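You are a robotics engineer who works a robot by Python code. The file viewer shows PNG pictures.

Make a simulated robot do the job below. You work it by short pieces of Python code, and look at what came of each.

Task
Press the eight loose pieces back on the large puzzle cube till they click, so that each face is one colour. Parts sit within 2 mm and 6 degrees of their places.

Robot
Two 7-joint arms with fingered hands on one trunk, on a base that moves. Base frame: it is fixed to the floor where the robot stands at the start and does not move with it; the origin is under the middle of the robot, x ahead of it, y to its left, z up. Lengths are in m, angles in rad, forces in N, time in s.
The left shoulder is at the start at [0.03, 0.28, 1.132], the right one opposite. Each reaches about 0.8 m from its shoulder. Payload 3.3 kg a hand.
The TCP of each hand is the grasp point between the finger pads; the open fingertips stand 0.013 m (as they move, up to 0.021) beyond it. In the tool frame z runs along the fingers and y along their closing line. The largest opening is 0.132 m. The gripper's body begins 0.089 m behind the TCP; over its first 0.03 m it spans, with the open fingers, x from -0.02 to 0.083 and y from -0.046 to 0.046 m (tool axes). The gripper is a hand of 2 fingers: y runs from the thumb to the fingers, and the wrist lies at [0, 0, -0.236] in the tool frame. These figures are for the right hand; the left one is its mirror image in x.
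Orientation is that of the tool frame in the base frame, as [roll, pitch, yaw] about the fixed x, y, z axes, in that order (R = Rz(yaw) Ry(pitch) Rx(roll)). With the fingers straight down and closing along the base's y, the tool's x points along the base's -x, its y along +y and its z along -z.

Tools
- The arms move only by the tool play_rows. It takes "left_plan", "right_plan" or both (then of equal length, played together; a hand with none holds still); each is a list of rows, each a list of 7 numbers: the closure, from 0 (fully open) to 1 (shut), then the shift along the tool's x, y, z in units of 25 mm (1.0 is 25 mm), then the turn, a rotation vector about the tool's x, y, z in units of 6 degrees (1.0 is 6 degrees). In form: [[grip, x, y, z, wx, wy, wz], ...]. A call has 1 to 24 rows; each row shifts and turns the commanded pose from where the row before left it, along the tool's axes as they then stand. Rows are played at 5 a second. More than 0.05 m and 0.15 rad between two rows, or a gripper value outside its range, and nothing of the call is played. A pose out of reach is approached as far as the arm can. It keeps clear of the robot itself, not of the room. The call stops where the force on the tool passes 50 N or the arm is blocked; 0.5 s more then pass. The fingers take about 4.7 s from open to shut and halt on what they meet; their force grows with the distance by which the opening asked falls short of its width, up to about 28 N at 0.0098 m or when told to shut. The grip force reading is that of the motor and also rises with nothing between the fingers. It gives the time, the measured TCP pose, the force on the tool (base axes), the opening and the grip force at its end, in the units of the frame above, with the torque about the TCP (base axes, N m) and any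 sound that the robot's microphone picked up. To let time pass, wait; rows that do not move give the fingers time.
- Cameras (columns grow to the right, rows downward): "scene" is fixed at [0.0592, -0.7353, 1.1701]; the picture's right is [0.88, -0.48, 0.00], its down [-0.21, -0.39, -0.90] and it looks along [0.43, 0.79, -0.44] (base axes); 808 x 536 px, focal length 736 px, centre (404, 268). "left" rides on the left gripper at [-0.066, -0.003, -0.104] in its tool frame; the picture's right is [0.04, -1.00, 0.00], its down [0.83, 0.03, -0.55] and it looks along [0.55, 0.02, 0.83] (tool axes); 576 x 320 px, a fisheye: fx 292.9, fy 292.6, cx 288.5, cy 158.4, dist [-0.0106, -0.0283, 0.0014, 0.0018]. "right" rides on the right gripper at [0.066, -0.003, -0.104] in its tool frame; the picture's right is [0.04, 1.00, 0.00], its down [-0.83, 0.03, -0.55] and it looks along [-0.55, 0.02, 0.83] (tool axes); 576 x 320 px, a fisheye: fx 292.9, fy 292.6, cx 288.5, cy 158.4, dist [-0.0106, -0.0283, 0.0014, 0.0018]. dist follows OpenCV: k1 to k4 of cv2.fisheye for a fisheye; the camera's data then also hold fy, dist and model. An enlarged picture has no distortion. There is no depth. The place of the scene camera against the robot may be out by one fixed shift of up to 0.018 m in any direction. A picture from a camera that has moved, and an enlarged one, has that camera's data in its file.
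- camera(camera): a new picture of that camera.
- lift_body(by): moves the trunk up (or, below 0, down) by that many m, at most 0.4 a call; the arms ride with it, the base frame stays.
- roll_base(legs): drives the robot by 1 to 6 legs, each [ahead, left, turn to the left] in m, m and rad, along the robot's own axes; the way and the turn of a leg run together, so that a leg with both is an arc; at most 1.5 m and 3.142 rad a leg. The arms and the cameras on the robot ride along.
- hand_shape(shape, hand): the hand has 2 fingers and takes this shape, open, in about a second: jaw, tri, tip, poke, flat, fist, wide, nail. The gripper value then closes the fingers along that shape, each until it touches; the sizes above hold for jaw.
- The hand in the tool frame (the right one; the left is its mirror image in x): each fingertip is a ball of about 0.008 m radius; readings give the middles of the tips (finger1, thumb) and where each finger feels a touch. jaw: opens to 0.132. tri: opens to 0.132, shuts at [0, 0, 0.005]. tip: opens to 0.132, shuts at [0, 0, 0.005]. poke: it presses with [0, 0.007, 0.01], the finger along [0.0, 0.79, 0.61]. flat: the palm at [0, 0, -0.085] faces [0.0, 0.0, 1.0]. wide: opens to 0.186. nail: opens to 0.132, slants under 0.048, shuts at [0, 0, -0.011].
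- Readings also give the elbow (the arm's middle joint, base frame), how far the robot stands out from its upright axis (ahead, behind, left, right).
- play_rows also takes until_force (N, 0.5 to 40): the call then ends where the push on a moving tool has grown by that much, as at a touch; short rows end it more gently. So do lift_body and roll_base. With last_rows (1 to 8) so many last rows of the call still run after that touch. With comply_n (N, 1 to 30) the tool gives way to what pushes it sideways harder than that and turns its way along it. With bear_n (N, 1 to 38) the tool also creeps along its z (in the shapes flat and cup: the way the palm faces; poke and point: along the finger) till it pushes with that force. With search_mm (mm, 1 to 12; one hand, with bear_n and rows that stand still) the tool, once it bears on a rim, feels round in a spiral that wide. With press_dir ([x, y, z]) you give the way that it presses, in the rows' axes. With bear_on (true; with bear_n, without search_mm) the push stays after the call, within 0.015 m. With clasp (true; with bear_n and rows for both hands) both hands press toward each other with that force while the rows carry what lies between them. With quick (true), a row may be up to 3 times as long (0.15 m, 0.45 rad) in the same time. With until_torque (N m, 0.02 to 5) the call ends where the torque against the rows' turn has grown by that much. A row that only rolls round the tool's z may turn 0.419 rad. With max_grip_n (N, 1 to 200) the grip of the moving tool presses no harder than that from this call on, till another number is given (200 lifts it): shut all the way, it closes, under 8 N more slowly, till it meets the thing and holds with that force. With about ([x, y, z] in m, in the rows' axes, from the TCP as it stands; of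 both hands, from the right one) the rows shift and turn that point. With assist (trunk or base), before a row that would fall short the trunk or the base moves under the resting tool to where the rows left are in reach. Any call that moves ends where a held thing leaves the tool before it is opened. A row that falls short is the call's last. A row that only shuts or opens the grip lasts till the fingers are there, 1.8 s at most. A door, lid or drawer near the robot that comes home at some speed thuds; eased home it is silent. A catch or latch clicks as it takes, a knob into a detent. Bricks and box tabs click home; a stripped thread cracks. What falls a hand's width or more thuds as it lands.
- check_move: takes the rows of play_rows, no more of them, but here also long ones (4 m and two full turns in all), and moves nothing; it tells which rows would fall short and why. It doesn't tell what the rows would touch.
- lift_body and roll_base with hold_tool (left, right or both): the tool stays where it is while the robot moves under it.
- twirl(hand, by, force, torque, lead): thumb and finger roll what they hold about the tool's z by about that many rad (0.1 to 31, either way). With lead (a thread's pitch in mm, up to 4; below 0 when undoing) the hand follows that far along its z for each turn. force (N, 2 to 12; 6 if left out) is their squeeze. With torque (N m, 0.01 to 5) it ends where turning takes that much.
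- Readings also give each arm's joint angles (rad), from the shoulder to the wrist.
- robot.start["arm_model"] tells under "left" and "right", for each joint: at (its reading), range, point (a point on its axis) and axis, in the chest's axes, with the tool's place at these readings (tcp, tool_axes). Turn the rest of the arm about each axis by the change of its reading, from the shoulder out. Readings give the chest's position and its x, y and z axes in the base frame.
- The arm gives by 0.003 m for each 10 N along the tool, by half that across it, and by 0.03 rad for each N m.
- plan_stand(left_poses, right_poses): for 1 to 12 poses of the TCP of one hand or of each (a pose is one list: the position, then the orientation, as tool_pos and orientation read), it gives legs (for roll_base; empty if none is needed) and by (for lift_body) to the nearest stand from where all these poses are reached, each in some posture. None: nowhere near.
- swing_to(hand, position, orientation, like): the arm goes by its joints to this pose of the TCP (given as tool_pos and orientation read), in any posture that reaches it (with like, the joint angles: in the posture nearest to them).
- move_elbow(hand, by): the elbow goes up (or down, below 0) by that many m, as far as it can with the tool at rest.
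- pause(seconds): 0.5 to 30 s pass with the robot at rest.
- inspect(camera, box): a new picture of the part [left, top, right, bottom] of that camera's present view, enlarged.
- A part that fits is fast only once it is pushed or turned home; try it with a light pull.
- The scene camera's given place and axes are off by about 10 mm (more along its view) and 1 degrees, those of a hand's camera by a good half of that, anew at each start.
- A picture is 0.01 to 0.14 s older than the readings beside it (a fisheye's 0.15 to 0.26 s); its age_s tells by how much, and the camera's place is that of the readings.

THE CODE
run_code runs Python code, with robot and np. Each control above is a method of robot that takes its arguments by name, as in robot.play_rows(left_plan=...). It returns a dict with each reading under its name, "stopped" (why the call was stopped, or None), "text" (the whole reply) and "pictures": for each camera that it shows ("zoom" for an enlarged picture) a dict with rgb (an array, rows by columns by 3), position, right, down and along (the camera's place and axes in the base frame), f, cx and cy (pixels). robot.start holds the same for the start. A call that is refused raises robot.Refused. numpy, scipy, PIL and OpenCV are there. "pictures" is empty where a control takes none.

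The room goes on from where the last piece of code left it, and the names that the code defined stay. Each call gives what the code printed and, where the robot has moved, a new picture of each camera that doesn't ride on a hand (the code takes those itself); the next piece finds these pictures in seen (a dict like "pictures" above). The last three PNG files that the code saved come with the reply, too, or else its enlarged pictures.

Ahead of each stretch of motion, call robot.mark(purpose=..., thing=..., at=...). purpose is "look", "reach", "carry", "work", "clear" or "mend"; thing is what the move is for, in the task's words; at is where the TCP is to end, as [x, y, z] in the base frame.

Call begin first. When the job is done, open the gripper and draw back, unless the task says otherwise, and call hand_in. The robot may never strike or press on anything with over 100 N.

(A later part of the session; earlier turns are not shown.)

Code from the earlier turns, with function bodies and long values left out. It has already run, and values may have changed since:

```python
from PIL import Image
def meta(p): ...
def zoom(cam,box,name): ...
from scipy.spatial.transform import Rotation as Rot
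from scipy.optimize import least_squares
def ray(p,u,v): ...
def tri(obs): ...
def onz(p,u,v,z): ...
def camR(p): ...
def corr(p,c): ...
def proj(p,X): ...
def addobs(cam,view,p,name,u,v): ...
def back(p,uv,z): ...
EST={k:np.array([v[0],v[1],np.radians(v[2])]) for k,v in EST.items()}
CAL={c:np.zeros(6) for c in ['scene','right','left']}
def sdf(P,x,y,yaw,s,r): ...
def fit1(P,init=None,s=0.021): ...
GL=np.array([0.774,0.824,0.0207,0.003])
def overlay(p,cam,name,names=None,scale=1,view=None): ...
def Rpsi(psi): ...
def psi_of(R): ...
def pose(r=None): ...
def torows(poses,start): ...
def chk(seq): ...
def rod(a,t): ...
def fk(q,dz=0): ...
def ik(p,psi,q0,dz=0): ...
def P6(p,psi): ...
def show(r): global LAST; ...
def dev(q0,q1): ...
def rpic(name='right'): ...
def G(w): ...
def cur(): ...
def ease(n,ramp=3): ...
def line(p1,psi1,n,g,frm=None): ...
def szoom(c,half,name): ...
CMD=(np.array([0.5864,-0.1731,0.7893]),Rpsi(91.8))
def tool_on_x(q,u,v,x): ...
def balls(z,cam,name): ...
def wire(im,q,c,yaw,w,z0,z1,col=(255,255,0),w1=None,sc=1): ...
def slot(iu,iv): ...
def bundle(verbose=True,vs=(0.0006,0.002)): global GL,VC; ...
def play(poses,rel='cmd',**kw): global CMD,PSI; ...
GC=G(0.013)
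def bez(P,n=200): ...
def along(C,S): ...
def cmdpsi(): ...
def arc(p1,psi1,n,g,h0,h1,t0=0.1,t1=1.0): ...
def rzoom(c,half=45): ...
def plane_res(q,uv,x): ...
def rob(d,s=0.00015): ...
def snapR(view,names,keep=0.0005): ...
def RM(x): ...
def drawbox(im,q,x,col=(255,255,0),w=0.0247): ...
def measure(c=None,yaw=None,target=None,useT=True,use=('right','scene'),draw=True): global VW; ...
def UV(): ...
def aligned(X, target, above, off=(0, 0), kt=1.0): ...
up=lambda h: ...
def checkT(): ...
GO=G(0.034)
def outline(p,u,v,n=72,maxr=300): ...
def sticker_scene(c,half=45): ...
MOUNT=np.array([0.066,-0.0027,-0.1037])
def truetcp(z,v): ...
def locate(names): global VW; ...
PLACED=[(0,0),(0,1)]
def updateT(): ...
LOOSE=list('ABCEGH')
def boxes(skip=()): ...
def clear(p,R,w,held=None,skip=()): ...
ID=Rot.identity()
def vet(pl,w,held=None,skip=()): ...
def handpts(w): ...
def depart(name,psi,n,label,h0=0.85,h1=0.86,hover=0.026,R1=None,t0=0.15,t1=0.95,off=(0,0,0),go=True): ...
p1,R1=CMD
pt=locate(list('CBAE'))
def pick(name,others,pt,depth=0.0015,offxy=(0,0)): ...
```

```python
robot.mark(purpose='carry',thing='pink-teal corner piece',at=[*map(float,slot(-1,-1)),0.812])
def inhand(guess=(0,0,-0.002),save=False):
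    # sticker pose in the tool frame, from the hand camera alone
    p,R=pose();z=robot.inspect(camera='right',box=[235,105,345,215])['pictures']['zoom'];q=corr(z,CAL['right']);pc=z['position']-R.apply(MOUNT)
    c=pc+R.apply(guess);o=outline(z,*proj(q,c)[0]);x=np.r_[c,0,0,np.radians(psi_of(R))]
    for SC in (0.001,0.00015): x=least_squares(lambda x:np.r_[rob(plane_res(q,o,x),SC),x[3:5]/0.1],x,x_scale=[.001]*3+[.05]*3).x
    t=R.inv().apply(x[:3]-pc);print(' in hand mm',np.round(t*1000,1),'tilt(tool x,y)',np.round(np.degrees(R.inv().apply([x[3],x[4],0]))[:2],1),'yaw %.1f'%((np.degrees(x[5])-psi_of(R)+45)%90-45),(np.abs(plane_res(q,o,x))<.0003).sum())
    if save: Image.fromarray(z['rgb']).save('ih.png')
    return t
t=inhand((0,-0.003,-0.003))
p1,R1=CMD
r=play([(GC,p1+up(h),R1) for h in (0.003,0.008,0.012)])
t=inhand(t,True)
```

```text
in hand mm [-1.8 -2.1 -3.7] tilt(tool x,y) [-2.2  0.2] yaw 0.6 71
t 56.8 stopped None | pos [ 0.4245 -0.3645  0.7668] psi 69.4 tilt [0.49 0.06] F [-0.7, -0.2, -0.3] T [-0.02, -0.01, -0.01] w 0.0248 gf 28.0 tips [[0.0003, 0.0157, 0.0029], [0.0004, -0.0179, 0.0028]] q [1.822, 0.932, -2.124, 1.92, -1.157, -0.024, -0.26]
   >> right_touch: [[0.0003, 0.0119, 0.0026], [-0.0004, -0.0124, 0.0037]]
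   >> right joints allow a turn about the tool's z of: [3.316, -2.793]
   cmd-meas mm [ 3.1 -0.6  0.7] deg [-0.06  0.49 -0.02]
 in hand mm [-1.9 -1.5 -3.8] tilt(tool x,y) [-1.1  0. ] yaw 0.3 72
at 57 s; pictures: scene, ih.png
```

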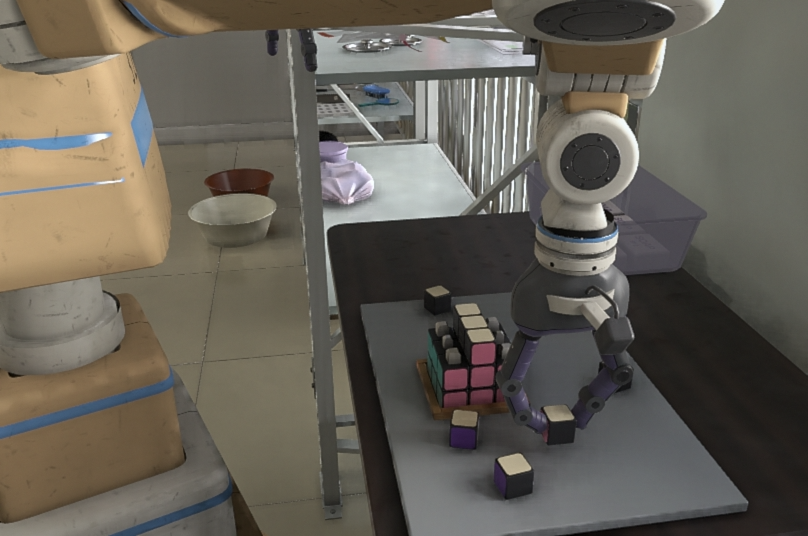

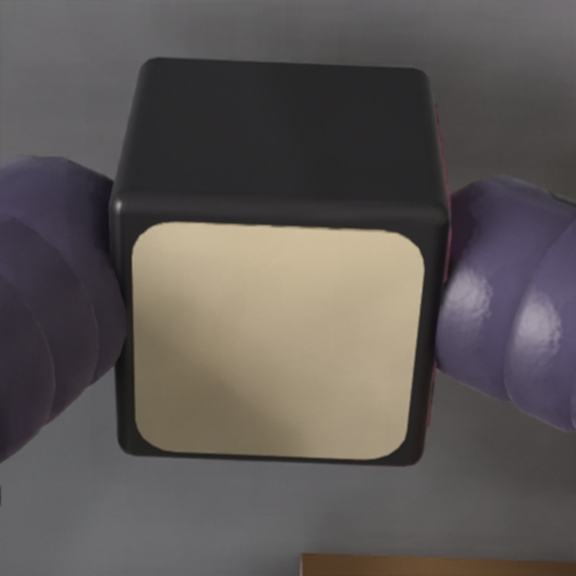

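```python
CMD=(CMD[0]-np.array([0.0013,0,0.0006]),CMD[1])
def carrygoal(s,psi,t,off,above=0.0155): return np.r_[slot(*s)+UV().T@np.array(off),GL[1]+above]-Rpsi(psi).apply(t)
psi=np.degrees(EST['T'][2])+90
tg=carrygoal((-1,-1),psi,t,(-0.004,0))
pl_=arc(tg,psi,15,GC,0.835,0.865,t0=0.0,t1=0.87);vet(pl_,0.022,ID)
r=play(pl_)
if not r['stopped']:
    t=inhand(t);VW=np.zeros(3);X=measure(c=pose()[0]+pose()[1].apply(t),target=(-1,-1))
rpic()
```

```text
[(24, 'A'), (28, 'A'), (35, 'A'), (42, 'A'), (45, 'cube'), (41, 'cube'), (32, 'p(0, -1)'), (20, 'p(0, -1)'), (13, 'p(0, -1)'), (11, 'p(0, -1)'), (9, 'p(0, -1)'), (4, 'p(0, -1)'), (1, 'p(0, -1)'), (2, 'peg(-1, -1)'), (-1, 'peg(-1, -1)')]
 max step 14.270709382478316 mm 7.677032382408591 deg
t 60.2 stopped None | pos [ 0.38   -0.2674  0.8173] psi -200.5 tilt [ 0.43 -0.  ] F [-0.4, 0.2, 0.0] T [-0.01, 0.0, -0.01] w 0.0248 gf 28.1 tips [[0.0003, 0.0157, 0.0029], [0.0004, -0.0179, 0.0028]] q [1.962, 0.7, -2.073, 2.267, -1.19, 0.019, -1.278]
   >> right_touch: [[0.0001, 0.0123, 0.0028], [0.0, -0.0133, 0.003]]
   >> right joints allow a turn about the tool's z of: [4.189, -1.745]
   cmd-meas mm [-0.1 -0.6  1.1] deg [ 0.    0.43 -0.07]
 in hand mm [-2.1 -1.8 -4.2] tilt(tool x,y) [-0.5  0.2] yaw 0.0 72
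 piece top [ 0.377  -0.2662  0.822 ] tilt [-0.8 -0.3] yaw 160.1 inl [(72, 72), (37, 72), (72, 72)] hand true-read mm [ 0.  -1.8  1. ]
 in tool mm [-3.8 -1.7 -3.7] above cube top mm 15.2
 off (u,v) mm: top [-5.48 -0.86] bottom [-5.24 -1.14] dyaw 0.6
at 60 s; pictures: scene, sz.png, right.png
```

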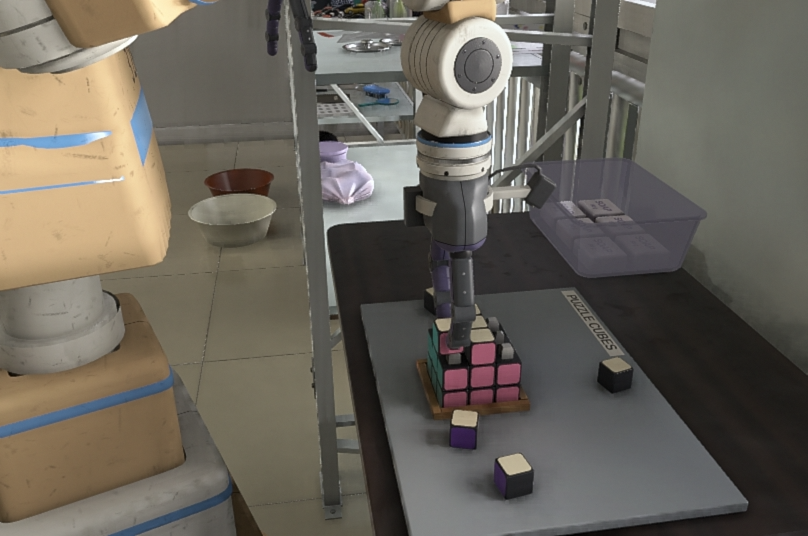

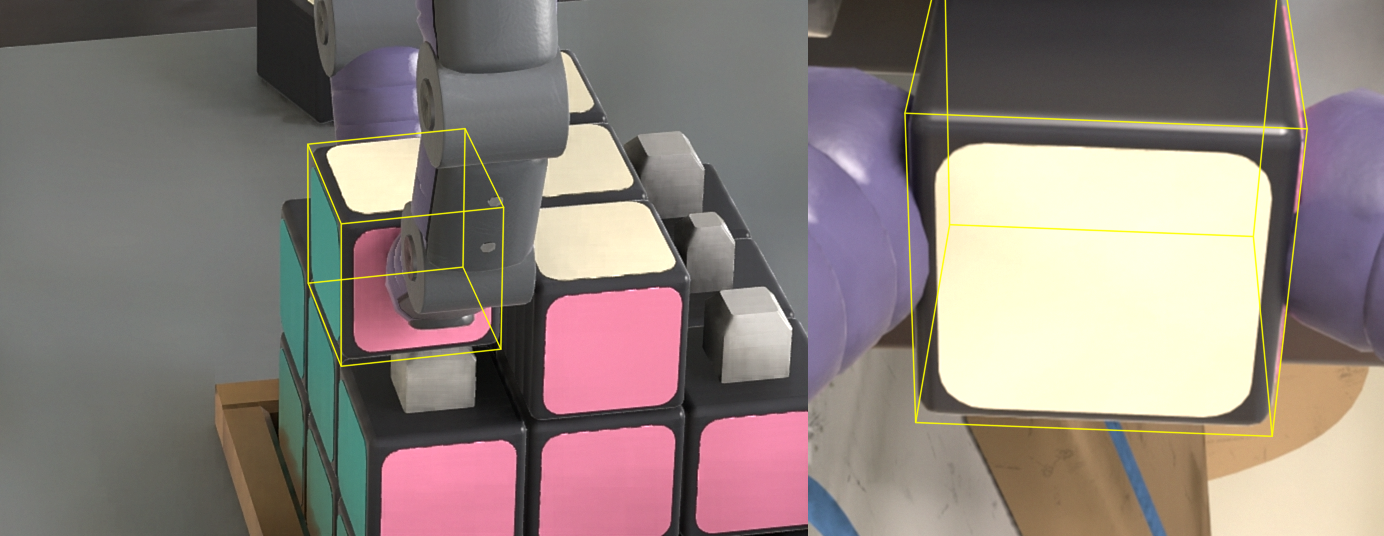

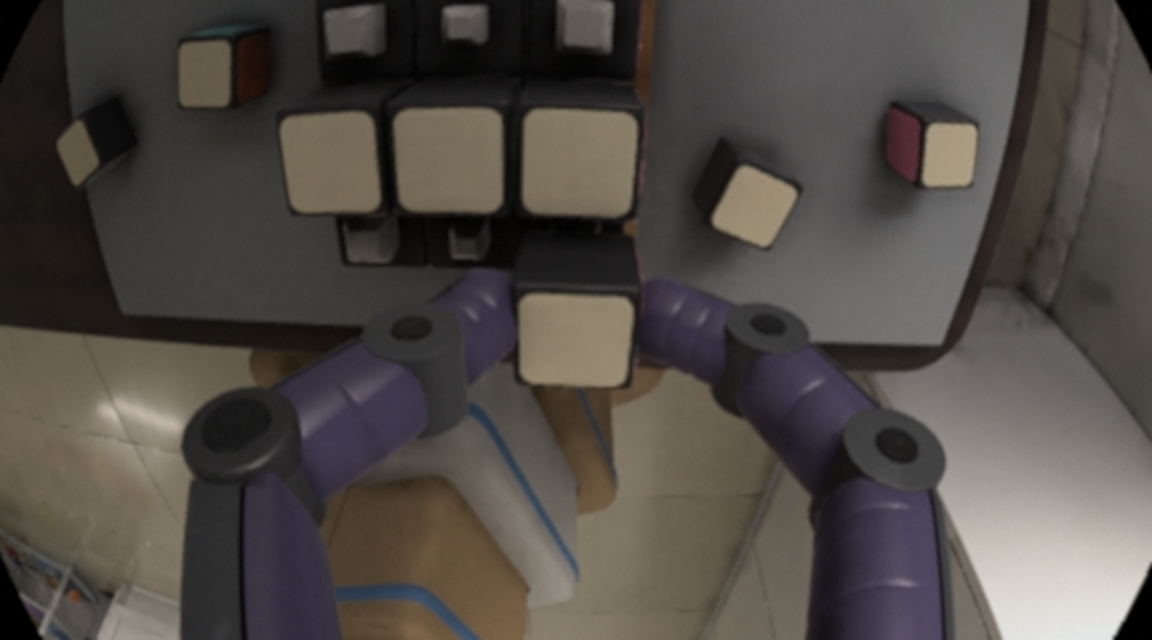

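```python
def measure(c=None,yaw=None,target=None,useT=True,use=('right','scene'),draw=True):
    global VW
    p,R=pose();c=np.array(c,float)
    if yaw is None: yaw=EST['T'][2]
    zr=rzoom(c,50);zs=szoom(c-[0,0,0.018],45,'sz');refs=[]
    if useT:
        q=corr(robot.camera(camera='right')['pictures']['right'],CAL['right'])
        for s in PLACED:
            Tx=np.r_[slot(*s),GL[1],0,0,EST['T'][2]];cu=proj(q,Tx[:3])[0]
            if s==target or not(30<cu[0]<546 and 30<cu[1]<290): continue
            try:
                zT=rzoom(Tx[:3],48);oT=outline(zT,*proj(corr(zT,CAL['right']),Tx[:3]-VW)[0])
                P=back(corr(zT,CAL['right']),oT,GL[1]);xt=fit1(P);k=np.abs(sdf(P,*xt))<0.0005
                if k.sum()>=55 and abs(xt[3]-GL[2])<0.0009: refs.append((zT,oT[k],Tx))
            except Exception as ex: pass
    o_r=outline(zr,*proj(corr(zr,CAL['right']),c-VW)[0]);qs=corr(zs,CAL['scene']);use=list(use)
    try:
        o_s=outline(zs,*proj(qs,c)[0]);P=back(qs,o_s,c[2]);xt=fit1(P)
        if (np.abs(sdf(P,*xt))<0.0008).sum()<48 or abs(xt[3]-GL[2])>0.001: use.remove('scene')
    except Exception:
        if 'scene' in use: use.remove('scene')
    def res(x,parts=False):
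        v=x[6:];R_=[]
        if 'right' in use: R_.append(plane_res(corr(zr,CAL['right']+v),o_r,x[:6]))
        if 'scene' in use: R_.append(plane_res(qs,o_s,x[:6]))
        for zT,oT,Tx in refs: R_.append(plane_res(corr(zT,CAL['right']+v),oT,Tx))
        if parts: return R_
        return np.concatenate([rob(d,SC) for d in R_]+[v[:3]/0.0015,v[3:]/0.004,x[3:5]/0.1,(x[:3]-c)/0.01])
    x=np.r_[c,0,0,yaw,camR(zr).T@VW,np.zeros(3)]
    for SC in (0.0008,0.00015): x=least_squares(res,x,x_scale=[.001]*3+[.05]*3+[.001]*6,max_nfev=60).x
    pt=truetcp(zr,x[6:]);vw=pt-p
    if refs or len(use)==2: VW=vw
    print(' piece top',np.round(x[:3],4),'tilt',np.round(np.degrees(x[3:5]),1),'yaw %.1f'%np.degrees(x[5]),use,'inl',[int((np.abs(d)<.0003).sum()) for d in res(x,True)],'true-cmd mm',np.round((pt-CMD[0])*1000,1))
    print(' in tool mm',np.round(R.inv().apply(x[:3]-pt)*1000,1),'above cube top mm %.1f'%((x[2]-GL[1])*1000))
    bot=x[:3]+RM(x).apply([0,0,-0.025])
    if target is not None:
        print(' off (u,v) mm: top',np.round(UV()@(x[:2]-slot(*target))*1000,2),'bottom',np.round(UV()@(bot[:2]-slot(*target))*1000,2),'dyaw %.1f'%((np.degrees(x[5]-EST['T'][2])+45)%90-45))
    a=np.clip(zs['rgb']*1.4,0,255).astype(np.uint8);b=np.clip(zr['rgb']*1.5,0,255).astype(np.uint8)
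    if draw: drawbox(a,qs,x);drawbox(b,corr(zr,CAL['right']+x[6:]),x)
    Image.fromarray(np.hstack([a,b[20:556]])).save('sz.png')
    return x[:6]
X=measure(c=X[:3],target=(-1,-1))
robot.mark(purpose='work',thing='pink-teal corner piece',at=[*map(float,slot(-1,-1)),0.803])
p1,R1=aligned(X,(-1,-1),0.0,(-0.0002,0),kt=0.7)
pm=(CMD[0]+p1)/2;pm[2]=CMD[0][2]
r=play([(GC,pm,R1)]+[(GC,p1+up(h),R1) for h in (0.0147,0.0135,0.011,0.008,0.005,0.0025,0.0005,-0.0012,-0.0026)],until_force=9)
X=measure(c=pose()[0]+VW+pose()[1].apply(t),target=(-1,-1),draw=False)
```

```text
piece top [ 0.3771 -0.266   0.8218] tilt [-0.8 -0.3] yaw 69.9 ['right', 'scene'] inl [72, 39, 72, 72, 72] true-cmd mm [-1.8 -0.4 -1.1]
 in tool mm [-1.8 -1.8 -4.5] above cube top mm 15.1
 off (u,v) mm: top [-5.51 -0.62] bottom [-5.26 -0.92] dyaw 0.4
t 62.4 stopped None | pos [ 0.3836 -0.2679  0.8039] psi -201.0 tilt [0.07 0.81] F [-1.8, 0.6, 3.9] T [0.04, 0.0, -0.01] w 0.0249 gf 28.5 tips [[0.0, 0.017, 0.0032], [0.0004, -0.0179, 0.0028]] q [1.911, 0.709, -2.087, 2.215, -1.168, -0.01, -1.33]
   >> right_touch: [[-0.0006, 0.0118, 0.0032], [0.0, -0.0118, 0.0029]]
   >> right joints allow a turn about the tool's z of: [4.363, -1.571]
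   >> heard: snap
   cmd-meas mm [ 1.5 -1.3 -3.2] deg [-0.21  0.26  0.06]
 piece top [ 0.3823 -0.2674  0.807 ] tilt [0.1 0.1] yaw 69.3 ['right', 'scene'] inl [72, 50, 72, 72, 72] true-cmd mm [-2.   0.   1.5]
 in tool mm [-1.4 -1.4 -4.7] above cube top mm 0.2
 off (u,v) mm: top [-0.1  -0.16] bottom [-0.15 -0.14] dyaw -0.2
at 62 s; pictures: scene, sz.png
```

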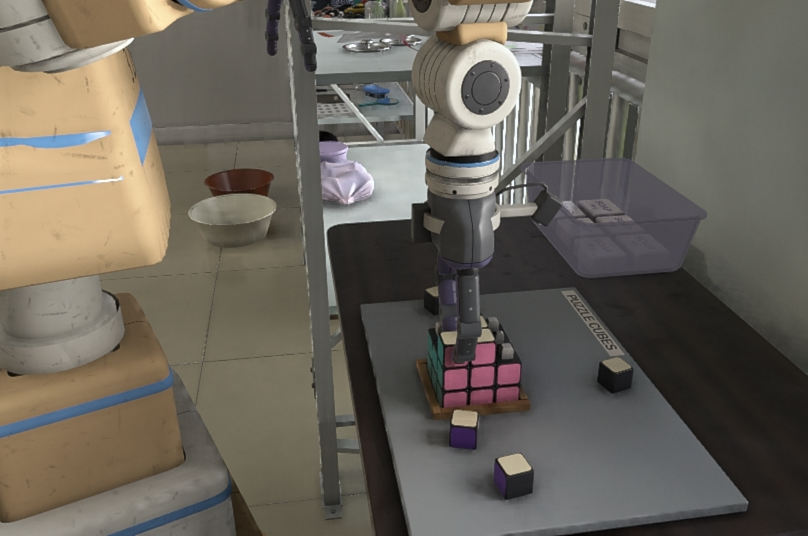

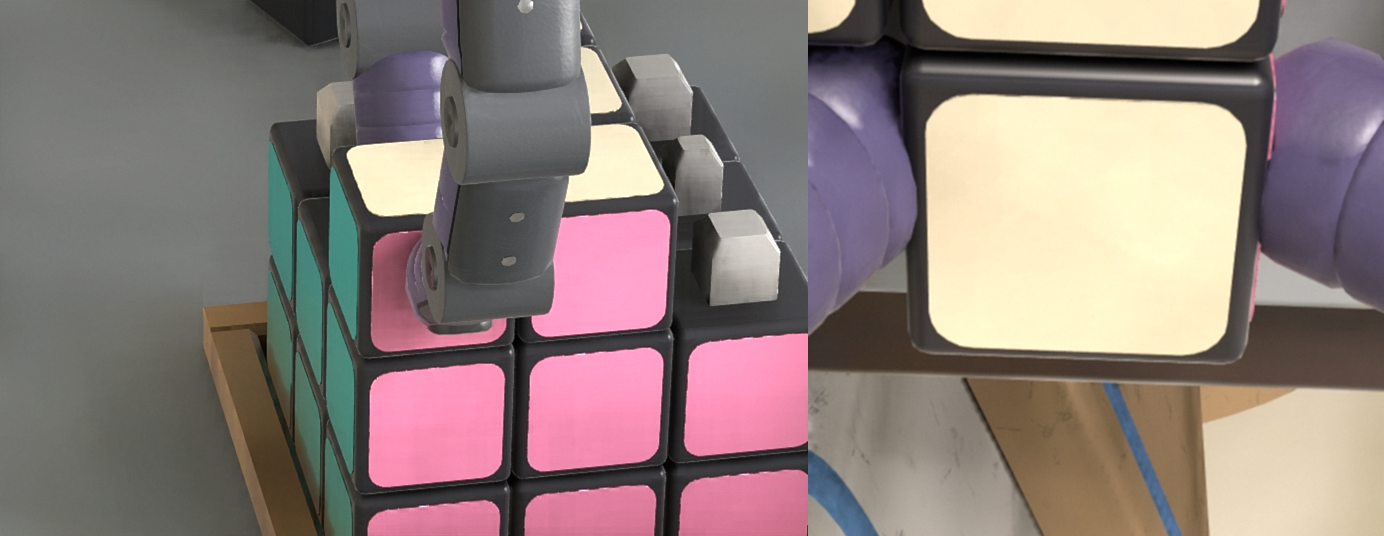

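```python
def pull(s,h):
    p1,R1=CMD
    r=play([(GC,p1+up(k),R1) for k in (h*0.6,h,h,h)])
    X=measure(c=np.r_[slot(*s),GL[1]],target=s,draw=False);return 'pop' not in r['text']
ok=pull((-1,-1),0.0034)
if ok: PLACED.append((-1,-1))
x,y,a=EST['H']
for psi in (152.3,-27.7):
  for lean in (0,15,20,25,30):
    out=[]
    for roll in (0,3,6):
        sg=1 if psi>0 else -1
        R=Rpsi(psi)*Rot.from_euler('y',-sg*lean,degrees=True)
        R=Rot.from_rotvec(np.radians(roll)*np.array([np.cos(np.radians(152.3)),np.sin(np.radians(152.3)),0]))*R
        ball=np.array([x,y,GL[0]-0.0068]);p=ball-R.apply([0,0,.0048])
        out.append((clear(p+0.0025*np.array([np.cos(a),np.sin(a),0]),R,0.034,skip='H'),clear(p,R,0.024,skip='H')))
    print(psi,lean,np.round(UV()@(-R.as_matrix()[:2,2]),2),out)
```

```text
t 63.3 stopped None | pos [ 0.3838 -0.2682  0.8044] psi -201.0 tilt [0.07 0.81] F [-1.3, 1.9, 0.3] T [-0.01, -0.04, 0.0] w 0.0248 gf 27.9 tips [[-0.0007, 0.016, 0.0034], [0.0004, -0.0179, 0.0028]] q [1.915, 0.712, -2.086, 2.218, -1.168, -0.009, -1.328]
   >> right_mean force: [-1.69, 2.13, 0.49]
   >> right_touch: [[0.0006, 0.012, 0.0026], [0.0006, -0.0131, 0.0034]]
   >> right joints allow a turn about the tool's z of: [4.363, -1.745]
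   cmd-meas mm [ 1.3 -1.  -0.3] deg [-0.21  0.26  0.06]
 piece top [ 0.3818 -0.2672  0.8062] tilt [0.4 0.8] yaw 69.3 ['right'] inl [72, 72, 72, 72] true-cmd mm [-2.1 -0.2 -1.8]
 in tool mm [-1.9 -1.7 -3.9] above cube top mm -0.5
 off (u,v) mm: top [-0.66 -0.1 ] bottom [-1.03 -0.06] dyaw -0.2
152.3 0 [0.01 0.1 ] [((-0.0027, 'p(0, 1)'), (-0.0028, 'p(0, 1)')), ((-0.0001, 'p(0, 1)'), (-0.0003, 'p(0, 1)')), ((0.0028, 'p(0, 1)'), (0.0024, 'p(0, 1)'))]
152.3 15 [0.27 0.07] [((-0.0015, 'p(0, 1)'), (-0.0017, 'p(0, 1)')), ((-0.0002, 'p(0, 1)'), (-0.0005, 'p(0, 1)')), ((0.0029, 'p(0, 1)'), (0.0024, 'p(0, 1)'))]
152.3 20 [0.35 0.05] [((0.0007, 'cube'), (0.0007, 'cube')), ((0.0026, 'p(0, 1)'), (0.002, 'p(0, 1)')), ((0.0042, 'p(0, 1)'), (0.0036, 'p(0, 1)'))]
152.3 25 [0.43 0.04] [((-0.0002, 'cube'), (0.0, 'cube')), ((0.0025, 'cube'), (0.0024, 'cube')), ((0.0047, 'cube'), (0.005, 'cube'))]
152.3 30 [0.51 0.03] [((-0.001, 'cube'), (-0.0012, 'cube')), ((0.0014, 'cube'), (0.0015, 'cube')), ((0.0039, 'cube'), (0.0039, 'cube'))]
-27.7 0 [0.01 0.1 ] [((-0.0052, 'p(0, 1)'), (-0.0059, 'p(0, 1)')), ((-0.0027, 'p(0, 1)'), (-0.0033, 'p(0, 1)')), ((0.0001, 'p(0, 1)'), (-0.0009, 'p(0, 1)'))]
-27.7 15 [0.27 0.07] [((-0.0022, 'p(0, 1)'), (-0.0026, 'p(0, 1)')), ((-0.0018, 'p(0, 1)'), (-0.0023, 'p(0, 1)')), ((0.0009, 'p(0, 1)'), (0.0, 'p(0, 1)'))]
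-27.7 20 [0.35 0.05] [((0.0011, 'p(0, 1)'), (0.0006, 'p(0, 1)')), ((0.0019, 'p(0, 1)'), (0.001, 'p(0, 1)')), ((0.0025, 'p(0, 1)'), (0.002, 'p(0, 1)'))]
-27.7 25 [0.43 0.04] [((0.0004, 'cube'), (-0.0001, 'cube')), ((0.0033, 'cube'), (0.0025, 'cube')), ((0.0062, 'cube'), (0.0054, 'p(0, 1)'))]
-27.7 30 [0.51 0.03] [((-0.001, 'cube'), (-0.0016, 'cube')), ((0.002, 'cube'), (0.0014, 'cube')), ((0.0049, 'cube'), (0.0044, 'cube'))]
at 63 s; pictures: scene, sz.png
```

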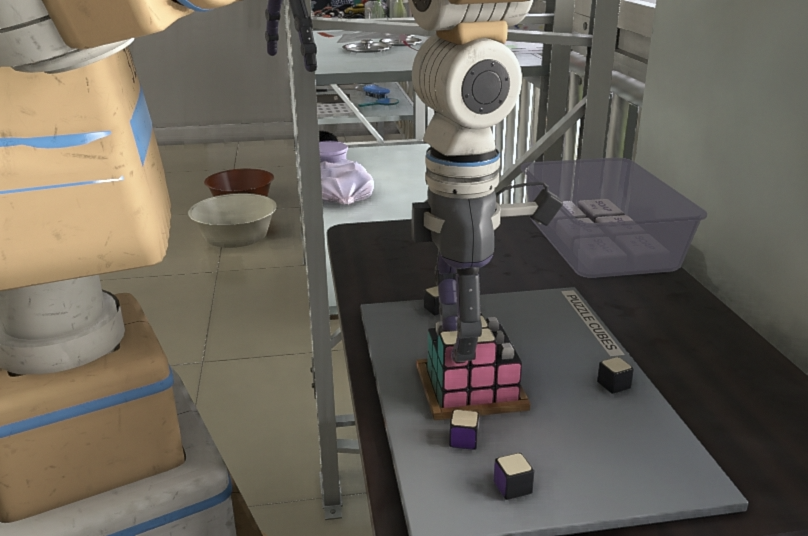

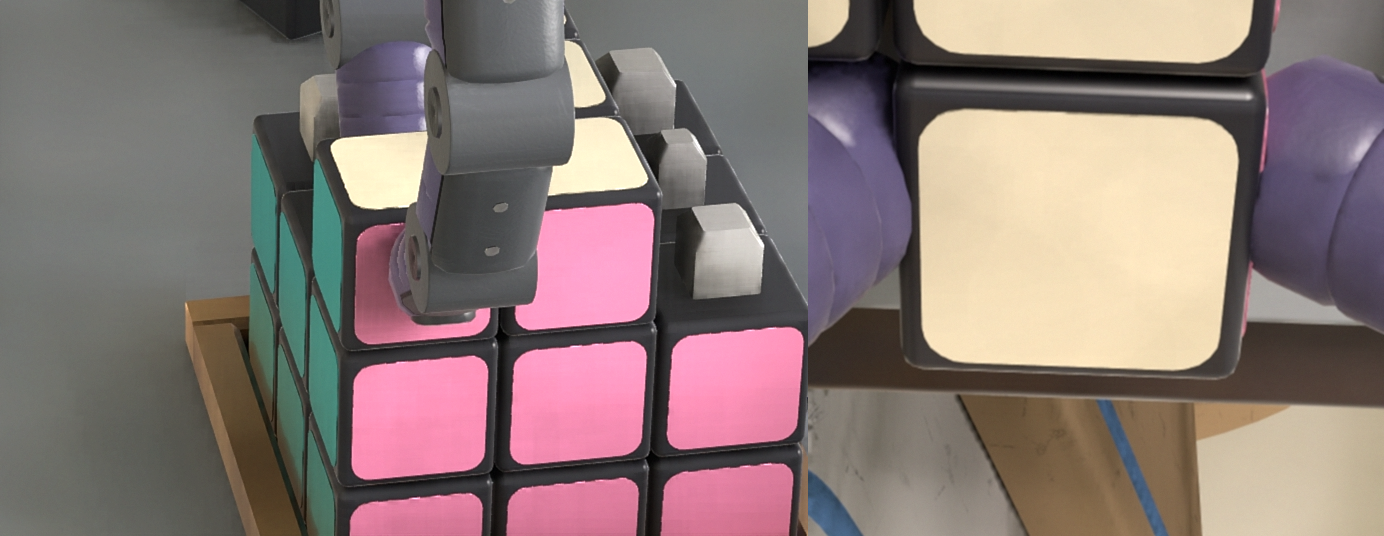

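```python
p1,R1=CMD;dv=np.array([-0.0009,0.0011,0.0013])
r=play([(GC,p1+dv,R1)]*3)
X=measure(c=np.r_[slot(-1,-1),GL[1]],target=(-1,-1),draw=False)
x_,n_=sticker_scene(np.r_[slot(0,-1),GL[1]]);print('pink edge sticker seen shifted',UV()@(x_[:2]-slot(0,-1))*1000,n_)
```

```text
t 64.0 stopped None | pos [ 0.3844 -0.2678  0.8043] psi -201.0 tilt [0.17 0.77] F [0.5, 0.1, -1.5] T [0.01, -0.03, -0.03] w 0.0248 gf 27.6 tips [[-0.0007, 0.016, 0.0034], [0.0004, -0.0179, 0.0028]] q [1.918, 0.71, -2.084, 2.222, -1.171, -0.007, -1.323]
   >> right_mean force: [0.49, -0.35, -1.29]
   >> right_touch: [[-0.0008, 0.0123, 0.0034], [-0.0001, -0.0125, 0.0031]]
   >> right joints allow a turn about the tool's z of: [4.363, -1.571]
   cmd-meas mm [-0.2 -0.3  1.1] deg [-0.17  0.37  0.06]
 piece top [ 0.3818 -0.2673  0.8067] tilt [0.4 1.3] yaw 69.4 ['right'] inl [72, 72, 72, 72] true-cmd mm [-1.3 -1.2 -2.8]
 in tool mm [-1.7 -1.6 -4. ] above cube top mm -0.1
 off (u,v) mm: top [-0.58 -0.14] bottom [-1.16 -0.19] dyaw -0.1
pink edge sticker seen shifted [ 4.40180709 -4.51332805] 39
at 64 s; pictures: scene, sz.png, tmp.png
```

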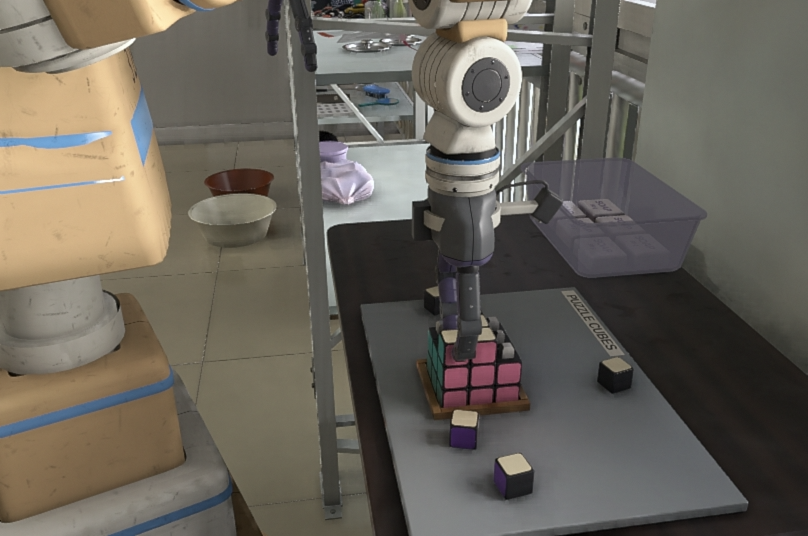

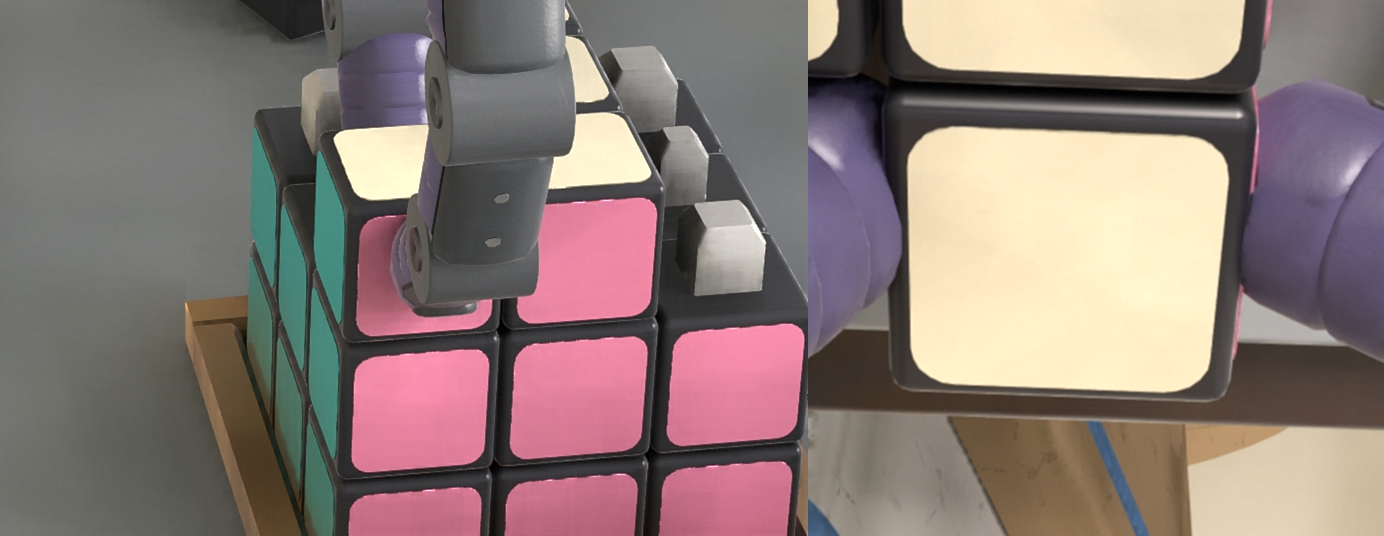

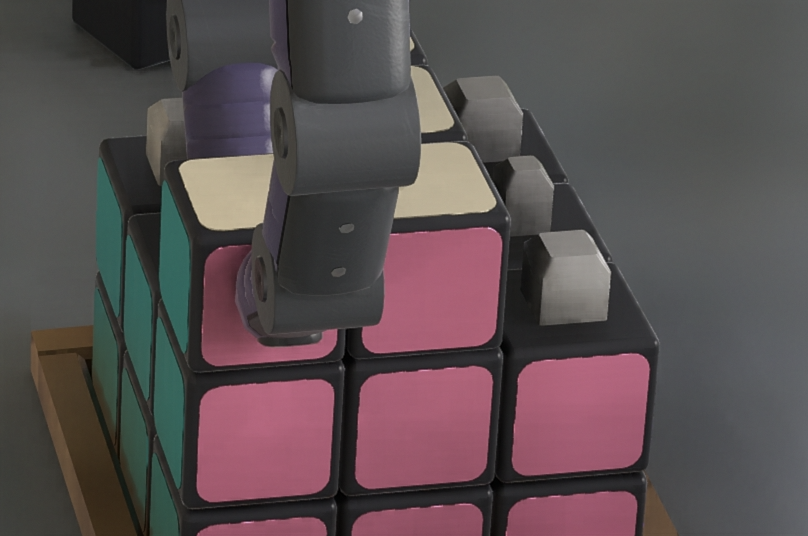

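```python
def rolled(pl,r0,r1,a=0.3,b=0.9):
    n=len(pl);return [(g,p,Rpsi(ps)*Rot.from_euler('x',r0+(r1-r0)*np.clip(((i+1)/n-a)/(b-a),0,1),degrees=True)) for i,(g,p,ps) in enumerate(pl)]
def release(w=0.031):
    robot.mark(purpose='clear',thing='puzzle cube',at=[*map(float,CMD[0]+up(0.02))])
    return play([(G(w),CMD[0],CMD[1])])
r=release()
x,y,a=EST['H'];nH=np.array([np.cos(a),np.sin(a),0])
pl_=rolled(arc(np.array([x,y,GL[0]+0.022])+0.006*nH,152.3,14,GO,0.855,0.87,t0=0.25),0,-5)
vet(pl_,0.034)
if 'pop' not in r['text']:
    robot.mark(purpose='reach',thing='orange-teal corner piece',at=[float(x),float(y),0.754])
    play(pl_);PSI=152.3
    updateT();pt=locate(list('HGT'))
rpic();szoom(np.r_[slot(0,1),0.79],60,'sz')
```

```text
t 64.8 stopped None | pos [ 0.3841 -0.2678  0.8047] psi -201.0 tilt [0.17 0.77] F [-0.2, -0.1, -1.0] T [-0.02, 0.02, 0.03] w 0.0283 gf 0.1 tips [[0.0002, 0.0188, 0.0029], [-0.0006, -0.0199, 0.0041]] q [1.918, 0.71, -2.084, 2.222, -1.171, -0.005, -1.321]
   >> right_mean force: [-0.27, 0.1, -1.28]
   >> right_touch: [-, [-0.0006, -0.0188, 0.0087]]
   >> right joints allow a turn about the tool's z of: [4.363, -1.571]
   cmd-meas mm [ 0.1 -0.3  0.7] deg [-0.17  0.37  0.06]
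[(3, 'p(0, 0)'), (5, 'p(0, 0)'), (16, 'p(-1, -1)'), (27, 'p(-1, -1)'), (31, 'p(0, 1)'), (31, 'p(0, 0)'), (29, 'p(0, 1)'), (23, 'p(0, 1)'), (16, 'p(0, 1)'), (15, 'p(0, 1)'), (13, 'p(0, 1)'), (11, 'p(0, 1)'), (10, 'p(0, 1)'), (10, 'p(0, 1)')]
 max step 17.915643542286894 mm 0.9737568438083872 deg
t 68.6 stopped None | pos [ 0.4645 -0.1697  0.7786] psi -207.5 tilt [-1.96 -4.5 ] F [-0.1, 0.3, -0.1] T [0.01, -0.01, -0.01] w 0.0341 gf 0.2 tips [[-0.0001, 0.0244, 0.0054], [-0.0006, -0.0252, 0.0051]] q [1.799, 0.194, -2.073, 1.611, -1.182, 0.182, -1.264]
   >> right joints allow a turn about the tool's z of: [4.363, -1.92]
   cmd-meas mm [-0.1  0.7  0.3] deg [ 0.07  0.35 -0.2 ]
 cube moved mm [-0.14  0.59] deg -0.49 n 4 res 1.1
 located by ['H', 'T'] true [ 0.4634 -0.1707  0.7786] true-read [-1.1 -1.   0. ] true-cmd [-1.  -1.7 -0.2]
at 69 s; pictures: scene, tmp.png, right.png, sz.png
```

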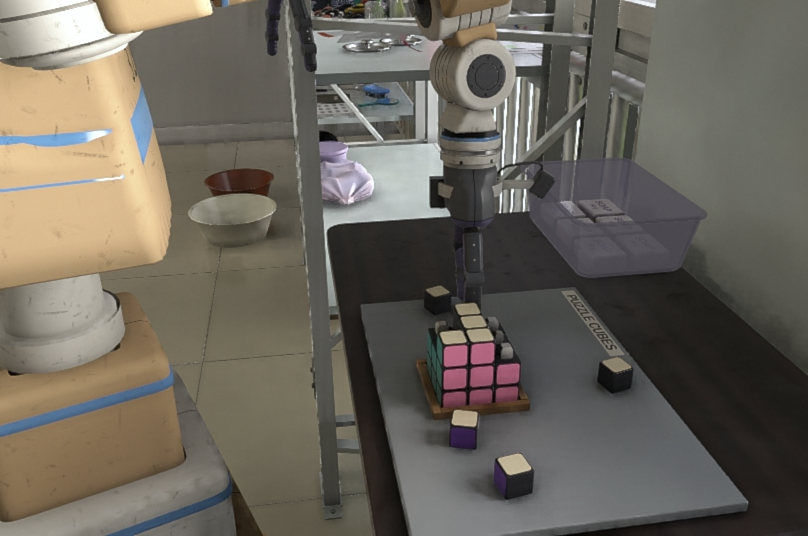

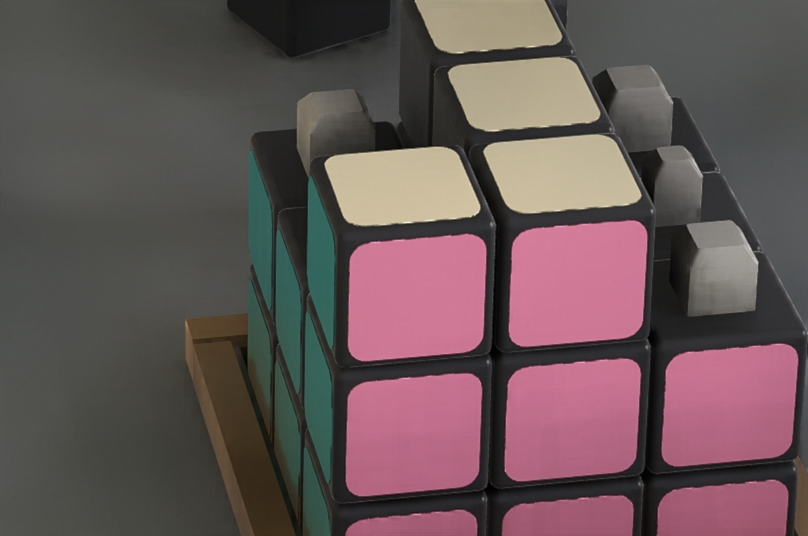

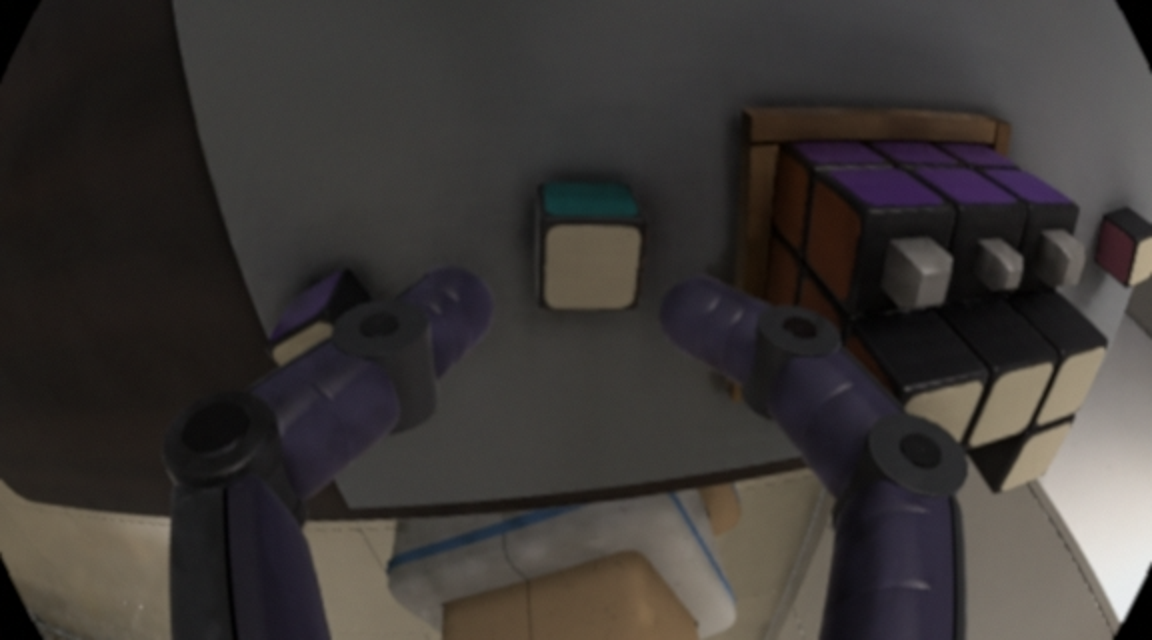

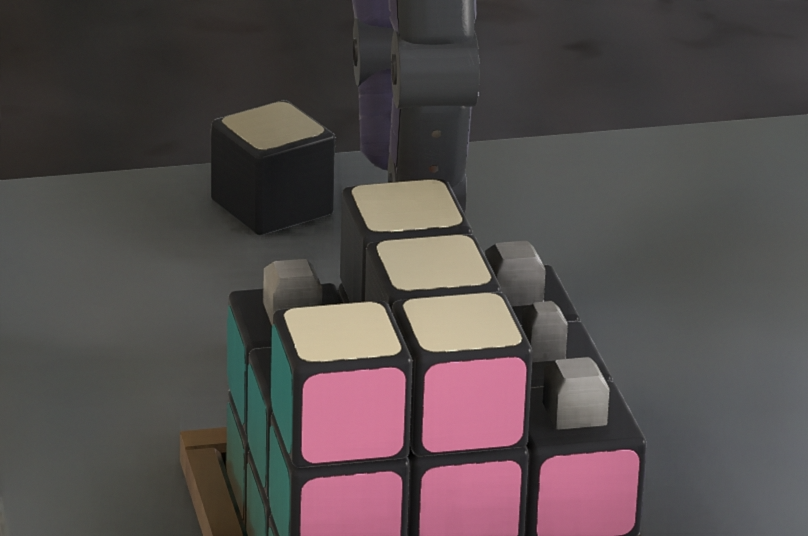

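```python
goal=np.array([x,y,GL[0]-0.0025])+0.0024*nH;d=goal-pt;p0,R0=CMD;print(d)
S=[(.4,.12),(.85,.36),(1,.64),(1,.88),(1,1)]
pl=[(GO,p0+np.r_[d[:2]*a_,d[2]*b_],R0) for a_,b_ in S]
r=play(pl,until_force=2.5)
updateT();pt=locate(list('HGT'));print('left',np.round((goal-pt)*1000,1),clear(pt,pose()[1],0.034,skip='H'))
rpic()
```

```text
[-0.00065063 -0.0014689  -0.02426461]
t 70.1 stopped None | pos [ 0.4639 -0.1713  0.7544] psi -207.5 tilt [-2.11 -4.55] F [-0.4, 1.3, -0.3] T [0.05, -0.02, 0.02] w 0.0341 gf 0.1 tips [[-0.0001, 0.0244, 0.0054], [-0.0006, -0.0252, 0.0051]] q [1.744, 0.183, -2.1, 1.574, -1.148, 0.141, -1.283]
   >> right joints allow a turn about the tool's z of: [4.363, -1.92]
   cmd-meas mm [-0.2  0.8  0.2] deg [ 0.12  0.19 -0.2 ]
 cube moved mm [-0.    0.01] deg 0.03 n 4 res 1.3
 located by ['H', 'T'] true [ 0.4625 -0.1724  0.7555] true-read [-1.4 -1.1  1.1] true-cmd [-1.3 -1.9  0.9]
left [ 0.3  0.2 -1.1] (0.0006, 'p(0, 1)')
at 70 s; pictures: scene, tmp.png, right.png
```

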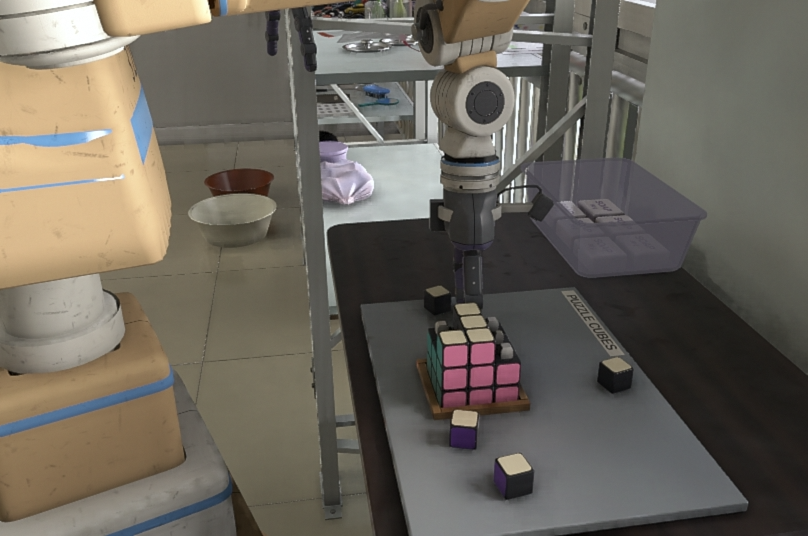

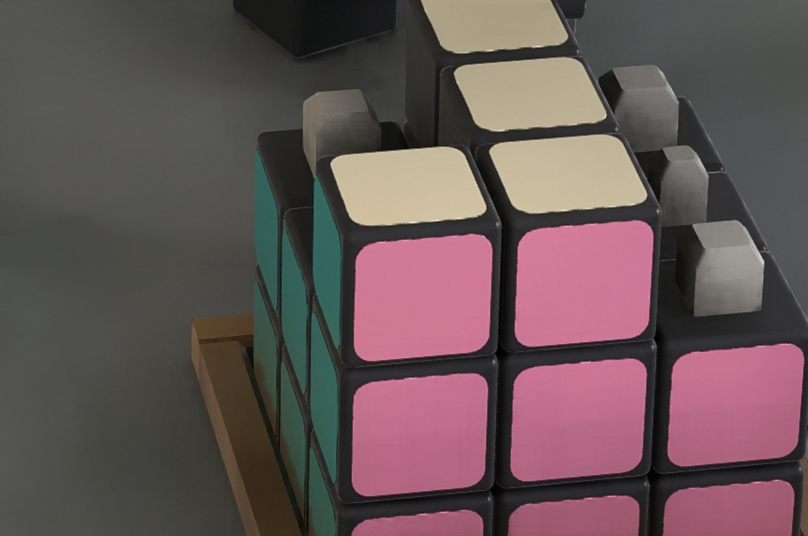

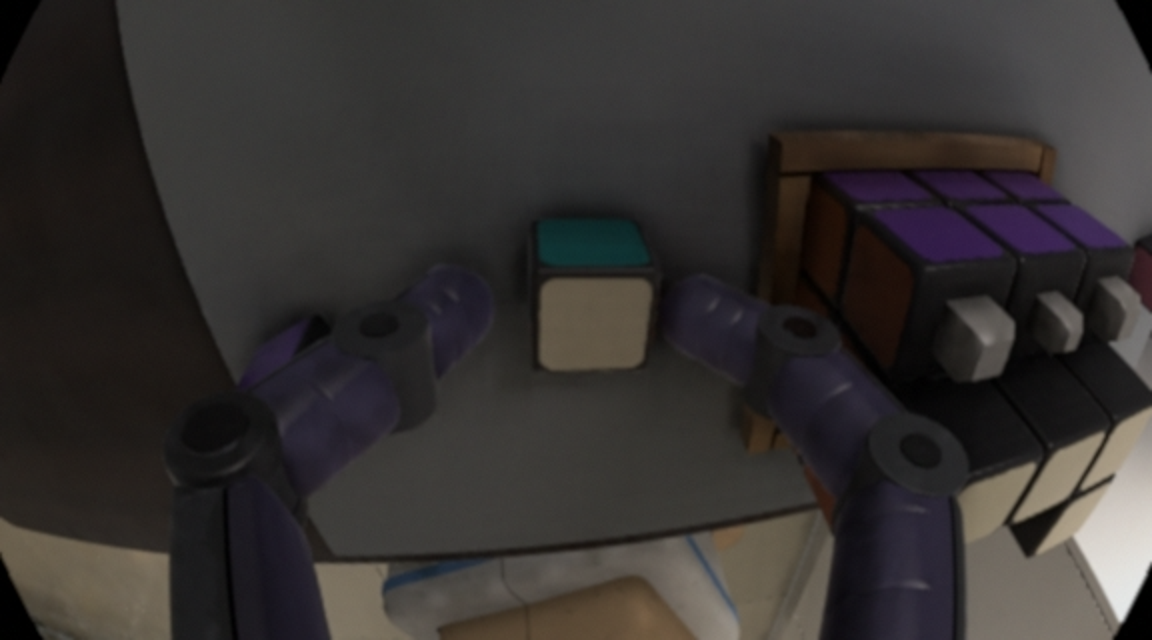

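```python
p1=CMD[0]-up(0.0013);R0=CMD[1]
r=play([(G(0.030),p1,R0),(GC,p1,R0)]);LOOSE.remove('H')
t=inhand((0,0.001,-0.003))
robot.mark(purpose='carry',thing='orange-teal corner piece',at=[*map(float,slot(-1,1)),0.812])
r=play([(GC,p1+up(h)+nH*h*0.3,R0) for h in (0.003,0.008,0.012)])
t=inhand(t,True);updateT();rpic()
```

```text
t 71.3 stopped None | pos [ 0.4637 -0.1705  0.7541] psi -207.5 tilt [-2.06 -4.45] F [1.1, 0.2, 0.0] T [-0.03, 0.0, -0.03] w 0.0251 gf 27.8 tips [[0.0002, 0.0172, 0.0038], [-0.0002, -0.0184, 0.0033]] q [1.74, 0.182, -2.1, 1.573, -1.147, 0.138, -1.283]
   >> right_touch: [[-0.0001, 0.0125, 0.0026], [0.0005, -0.0116, 0.0027]]
   >> right joints allow a turn about the tool's z of: [4.363, -1.92]
   cmd-meas mm [ 0.   0.  -0.8] deg [ 0.02  0.25 -0.2 ]
 in hand mm [ 0.4 -1.4 -5.3] tilt(tool x,y) [-5.5 -0.6] yaw 0.3 72
t 72.3 stopped None | pos [ 0.4645 -0.1675  0.7655] psi -207.5 tilt [-1.96 -4.5 ] F [0.5, 0.7, 0.6] T [0.02, -0.01, 0.02] w 0.0251 gf 27.4 tips [[0.0002, 0.0172, 0.0038], [-0.0002, -0.0184, 0.0033]] q [1.763, 0.182, -2.086, 1.581, -1.164, 0.159, -1.276]
   >> right_touch: [[-0.0005, 0.0118, 0.0024], [-0.0006, -0.0123, 0.0033]]
   >> right joints allow a turn about the tool's z of: [4.363, -1.92]
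   cmd-meas mm [ 0.9  0.2 -0.2] deg [ 0.07  0.35 -0.2 ]
 in hand mm [ 0.2 -1.3 -5.4] tilt(tool x,y) [-5.5 -0.6] yaw 0.4 72
 cube moved mm [ 0. -0.] deg -0.01 n 4 res 1.3
at 72 s; pictures: scene, ih.png, tmp.png, right.png
```

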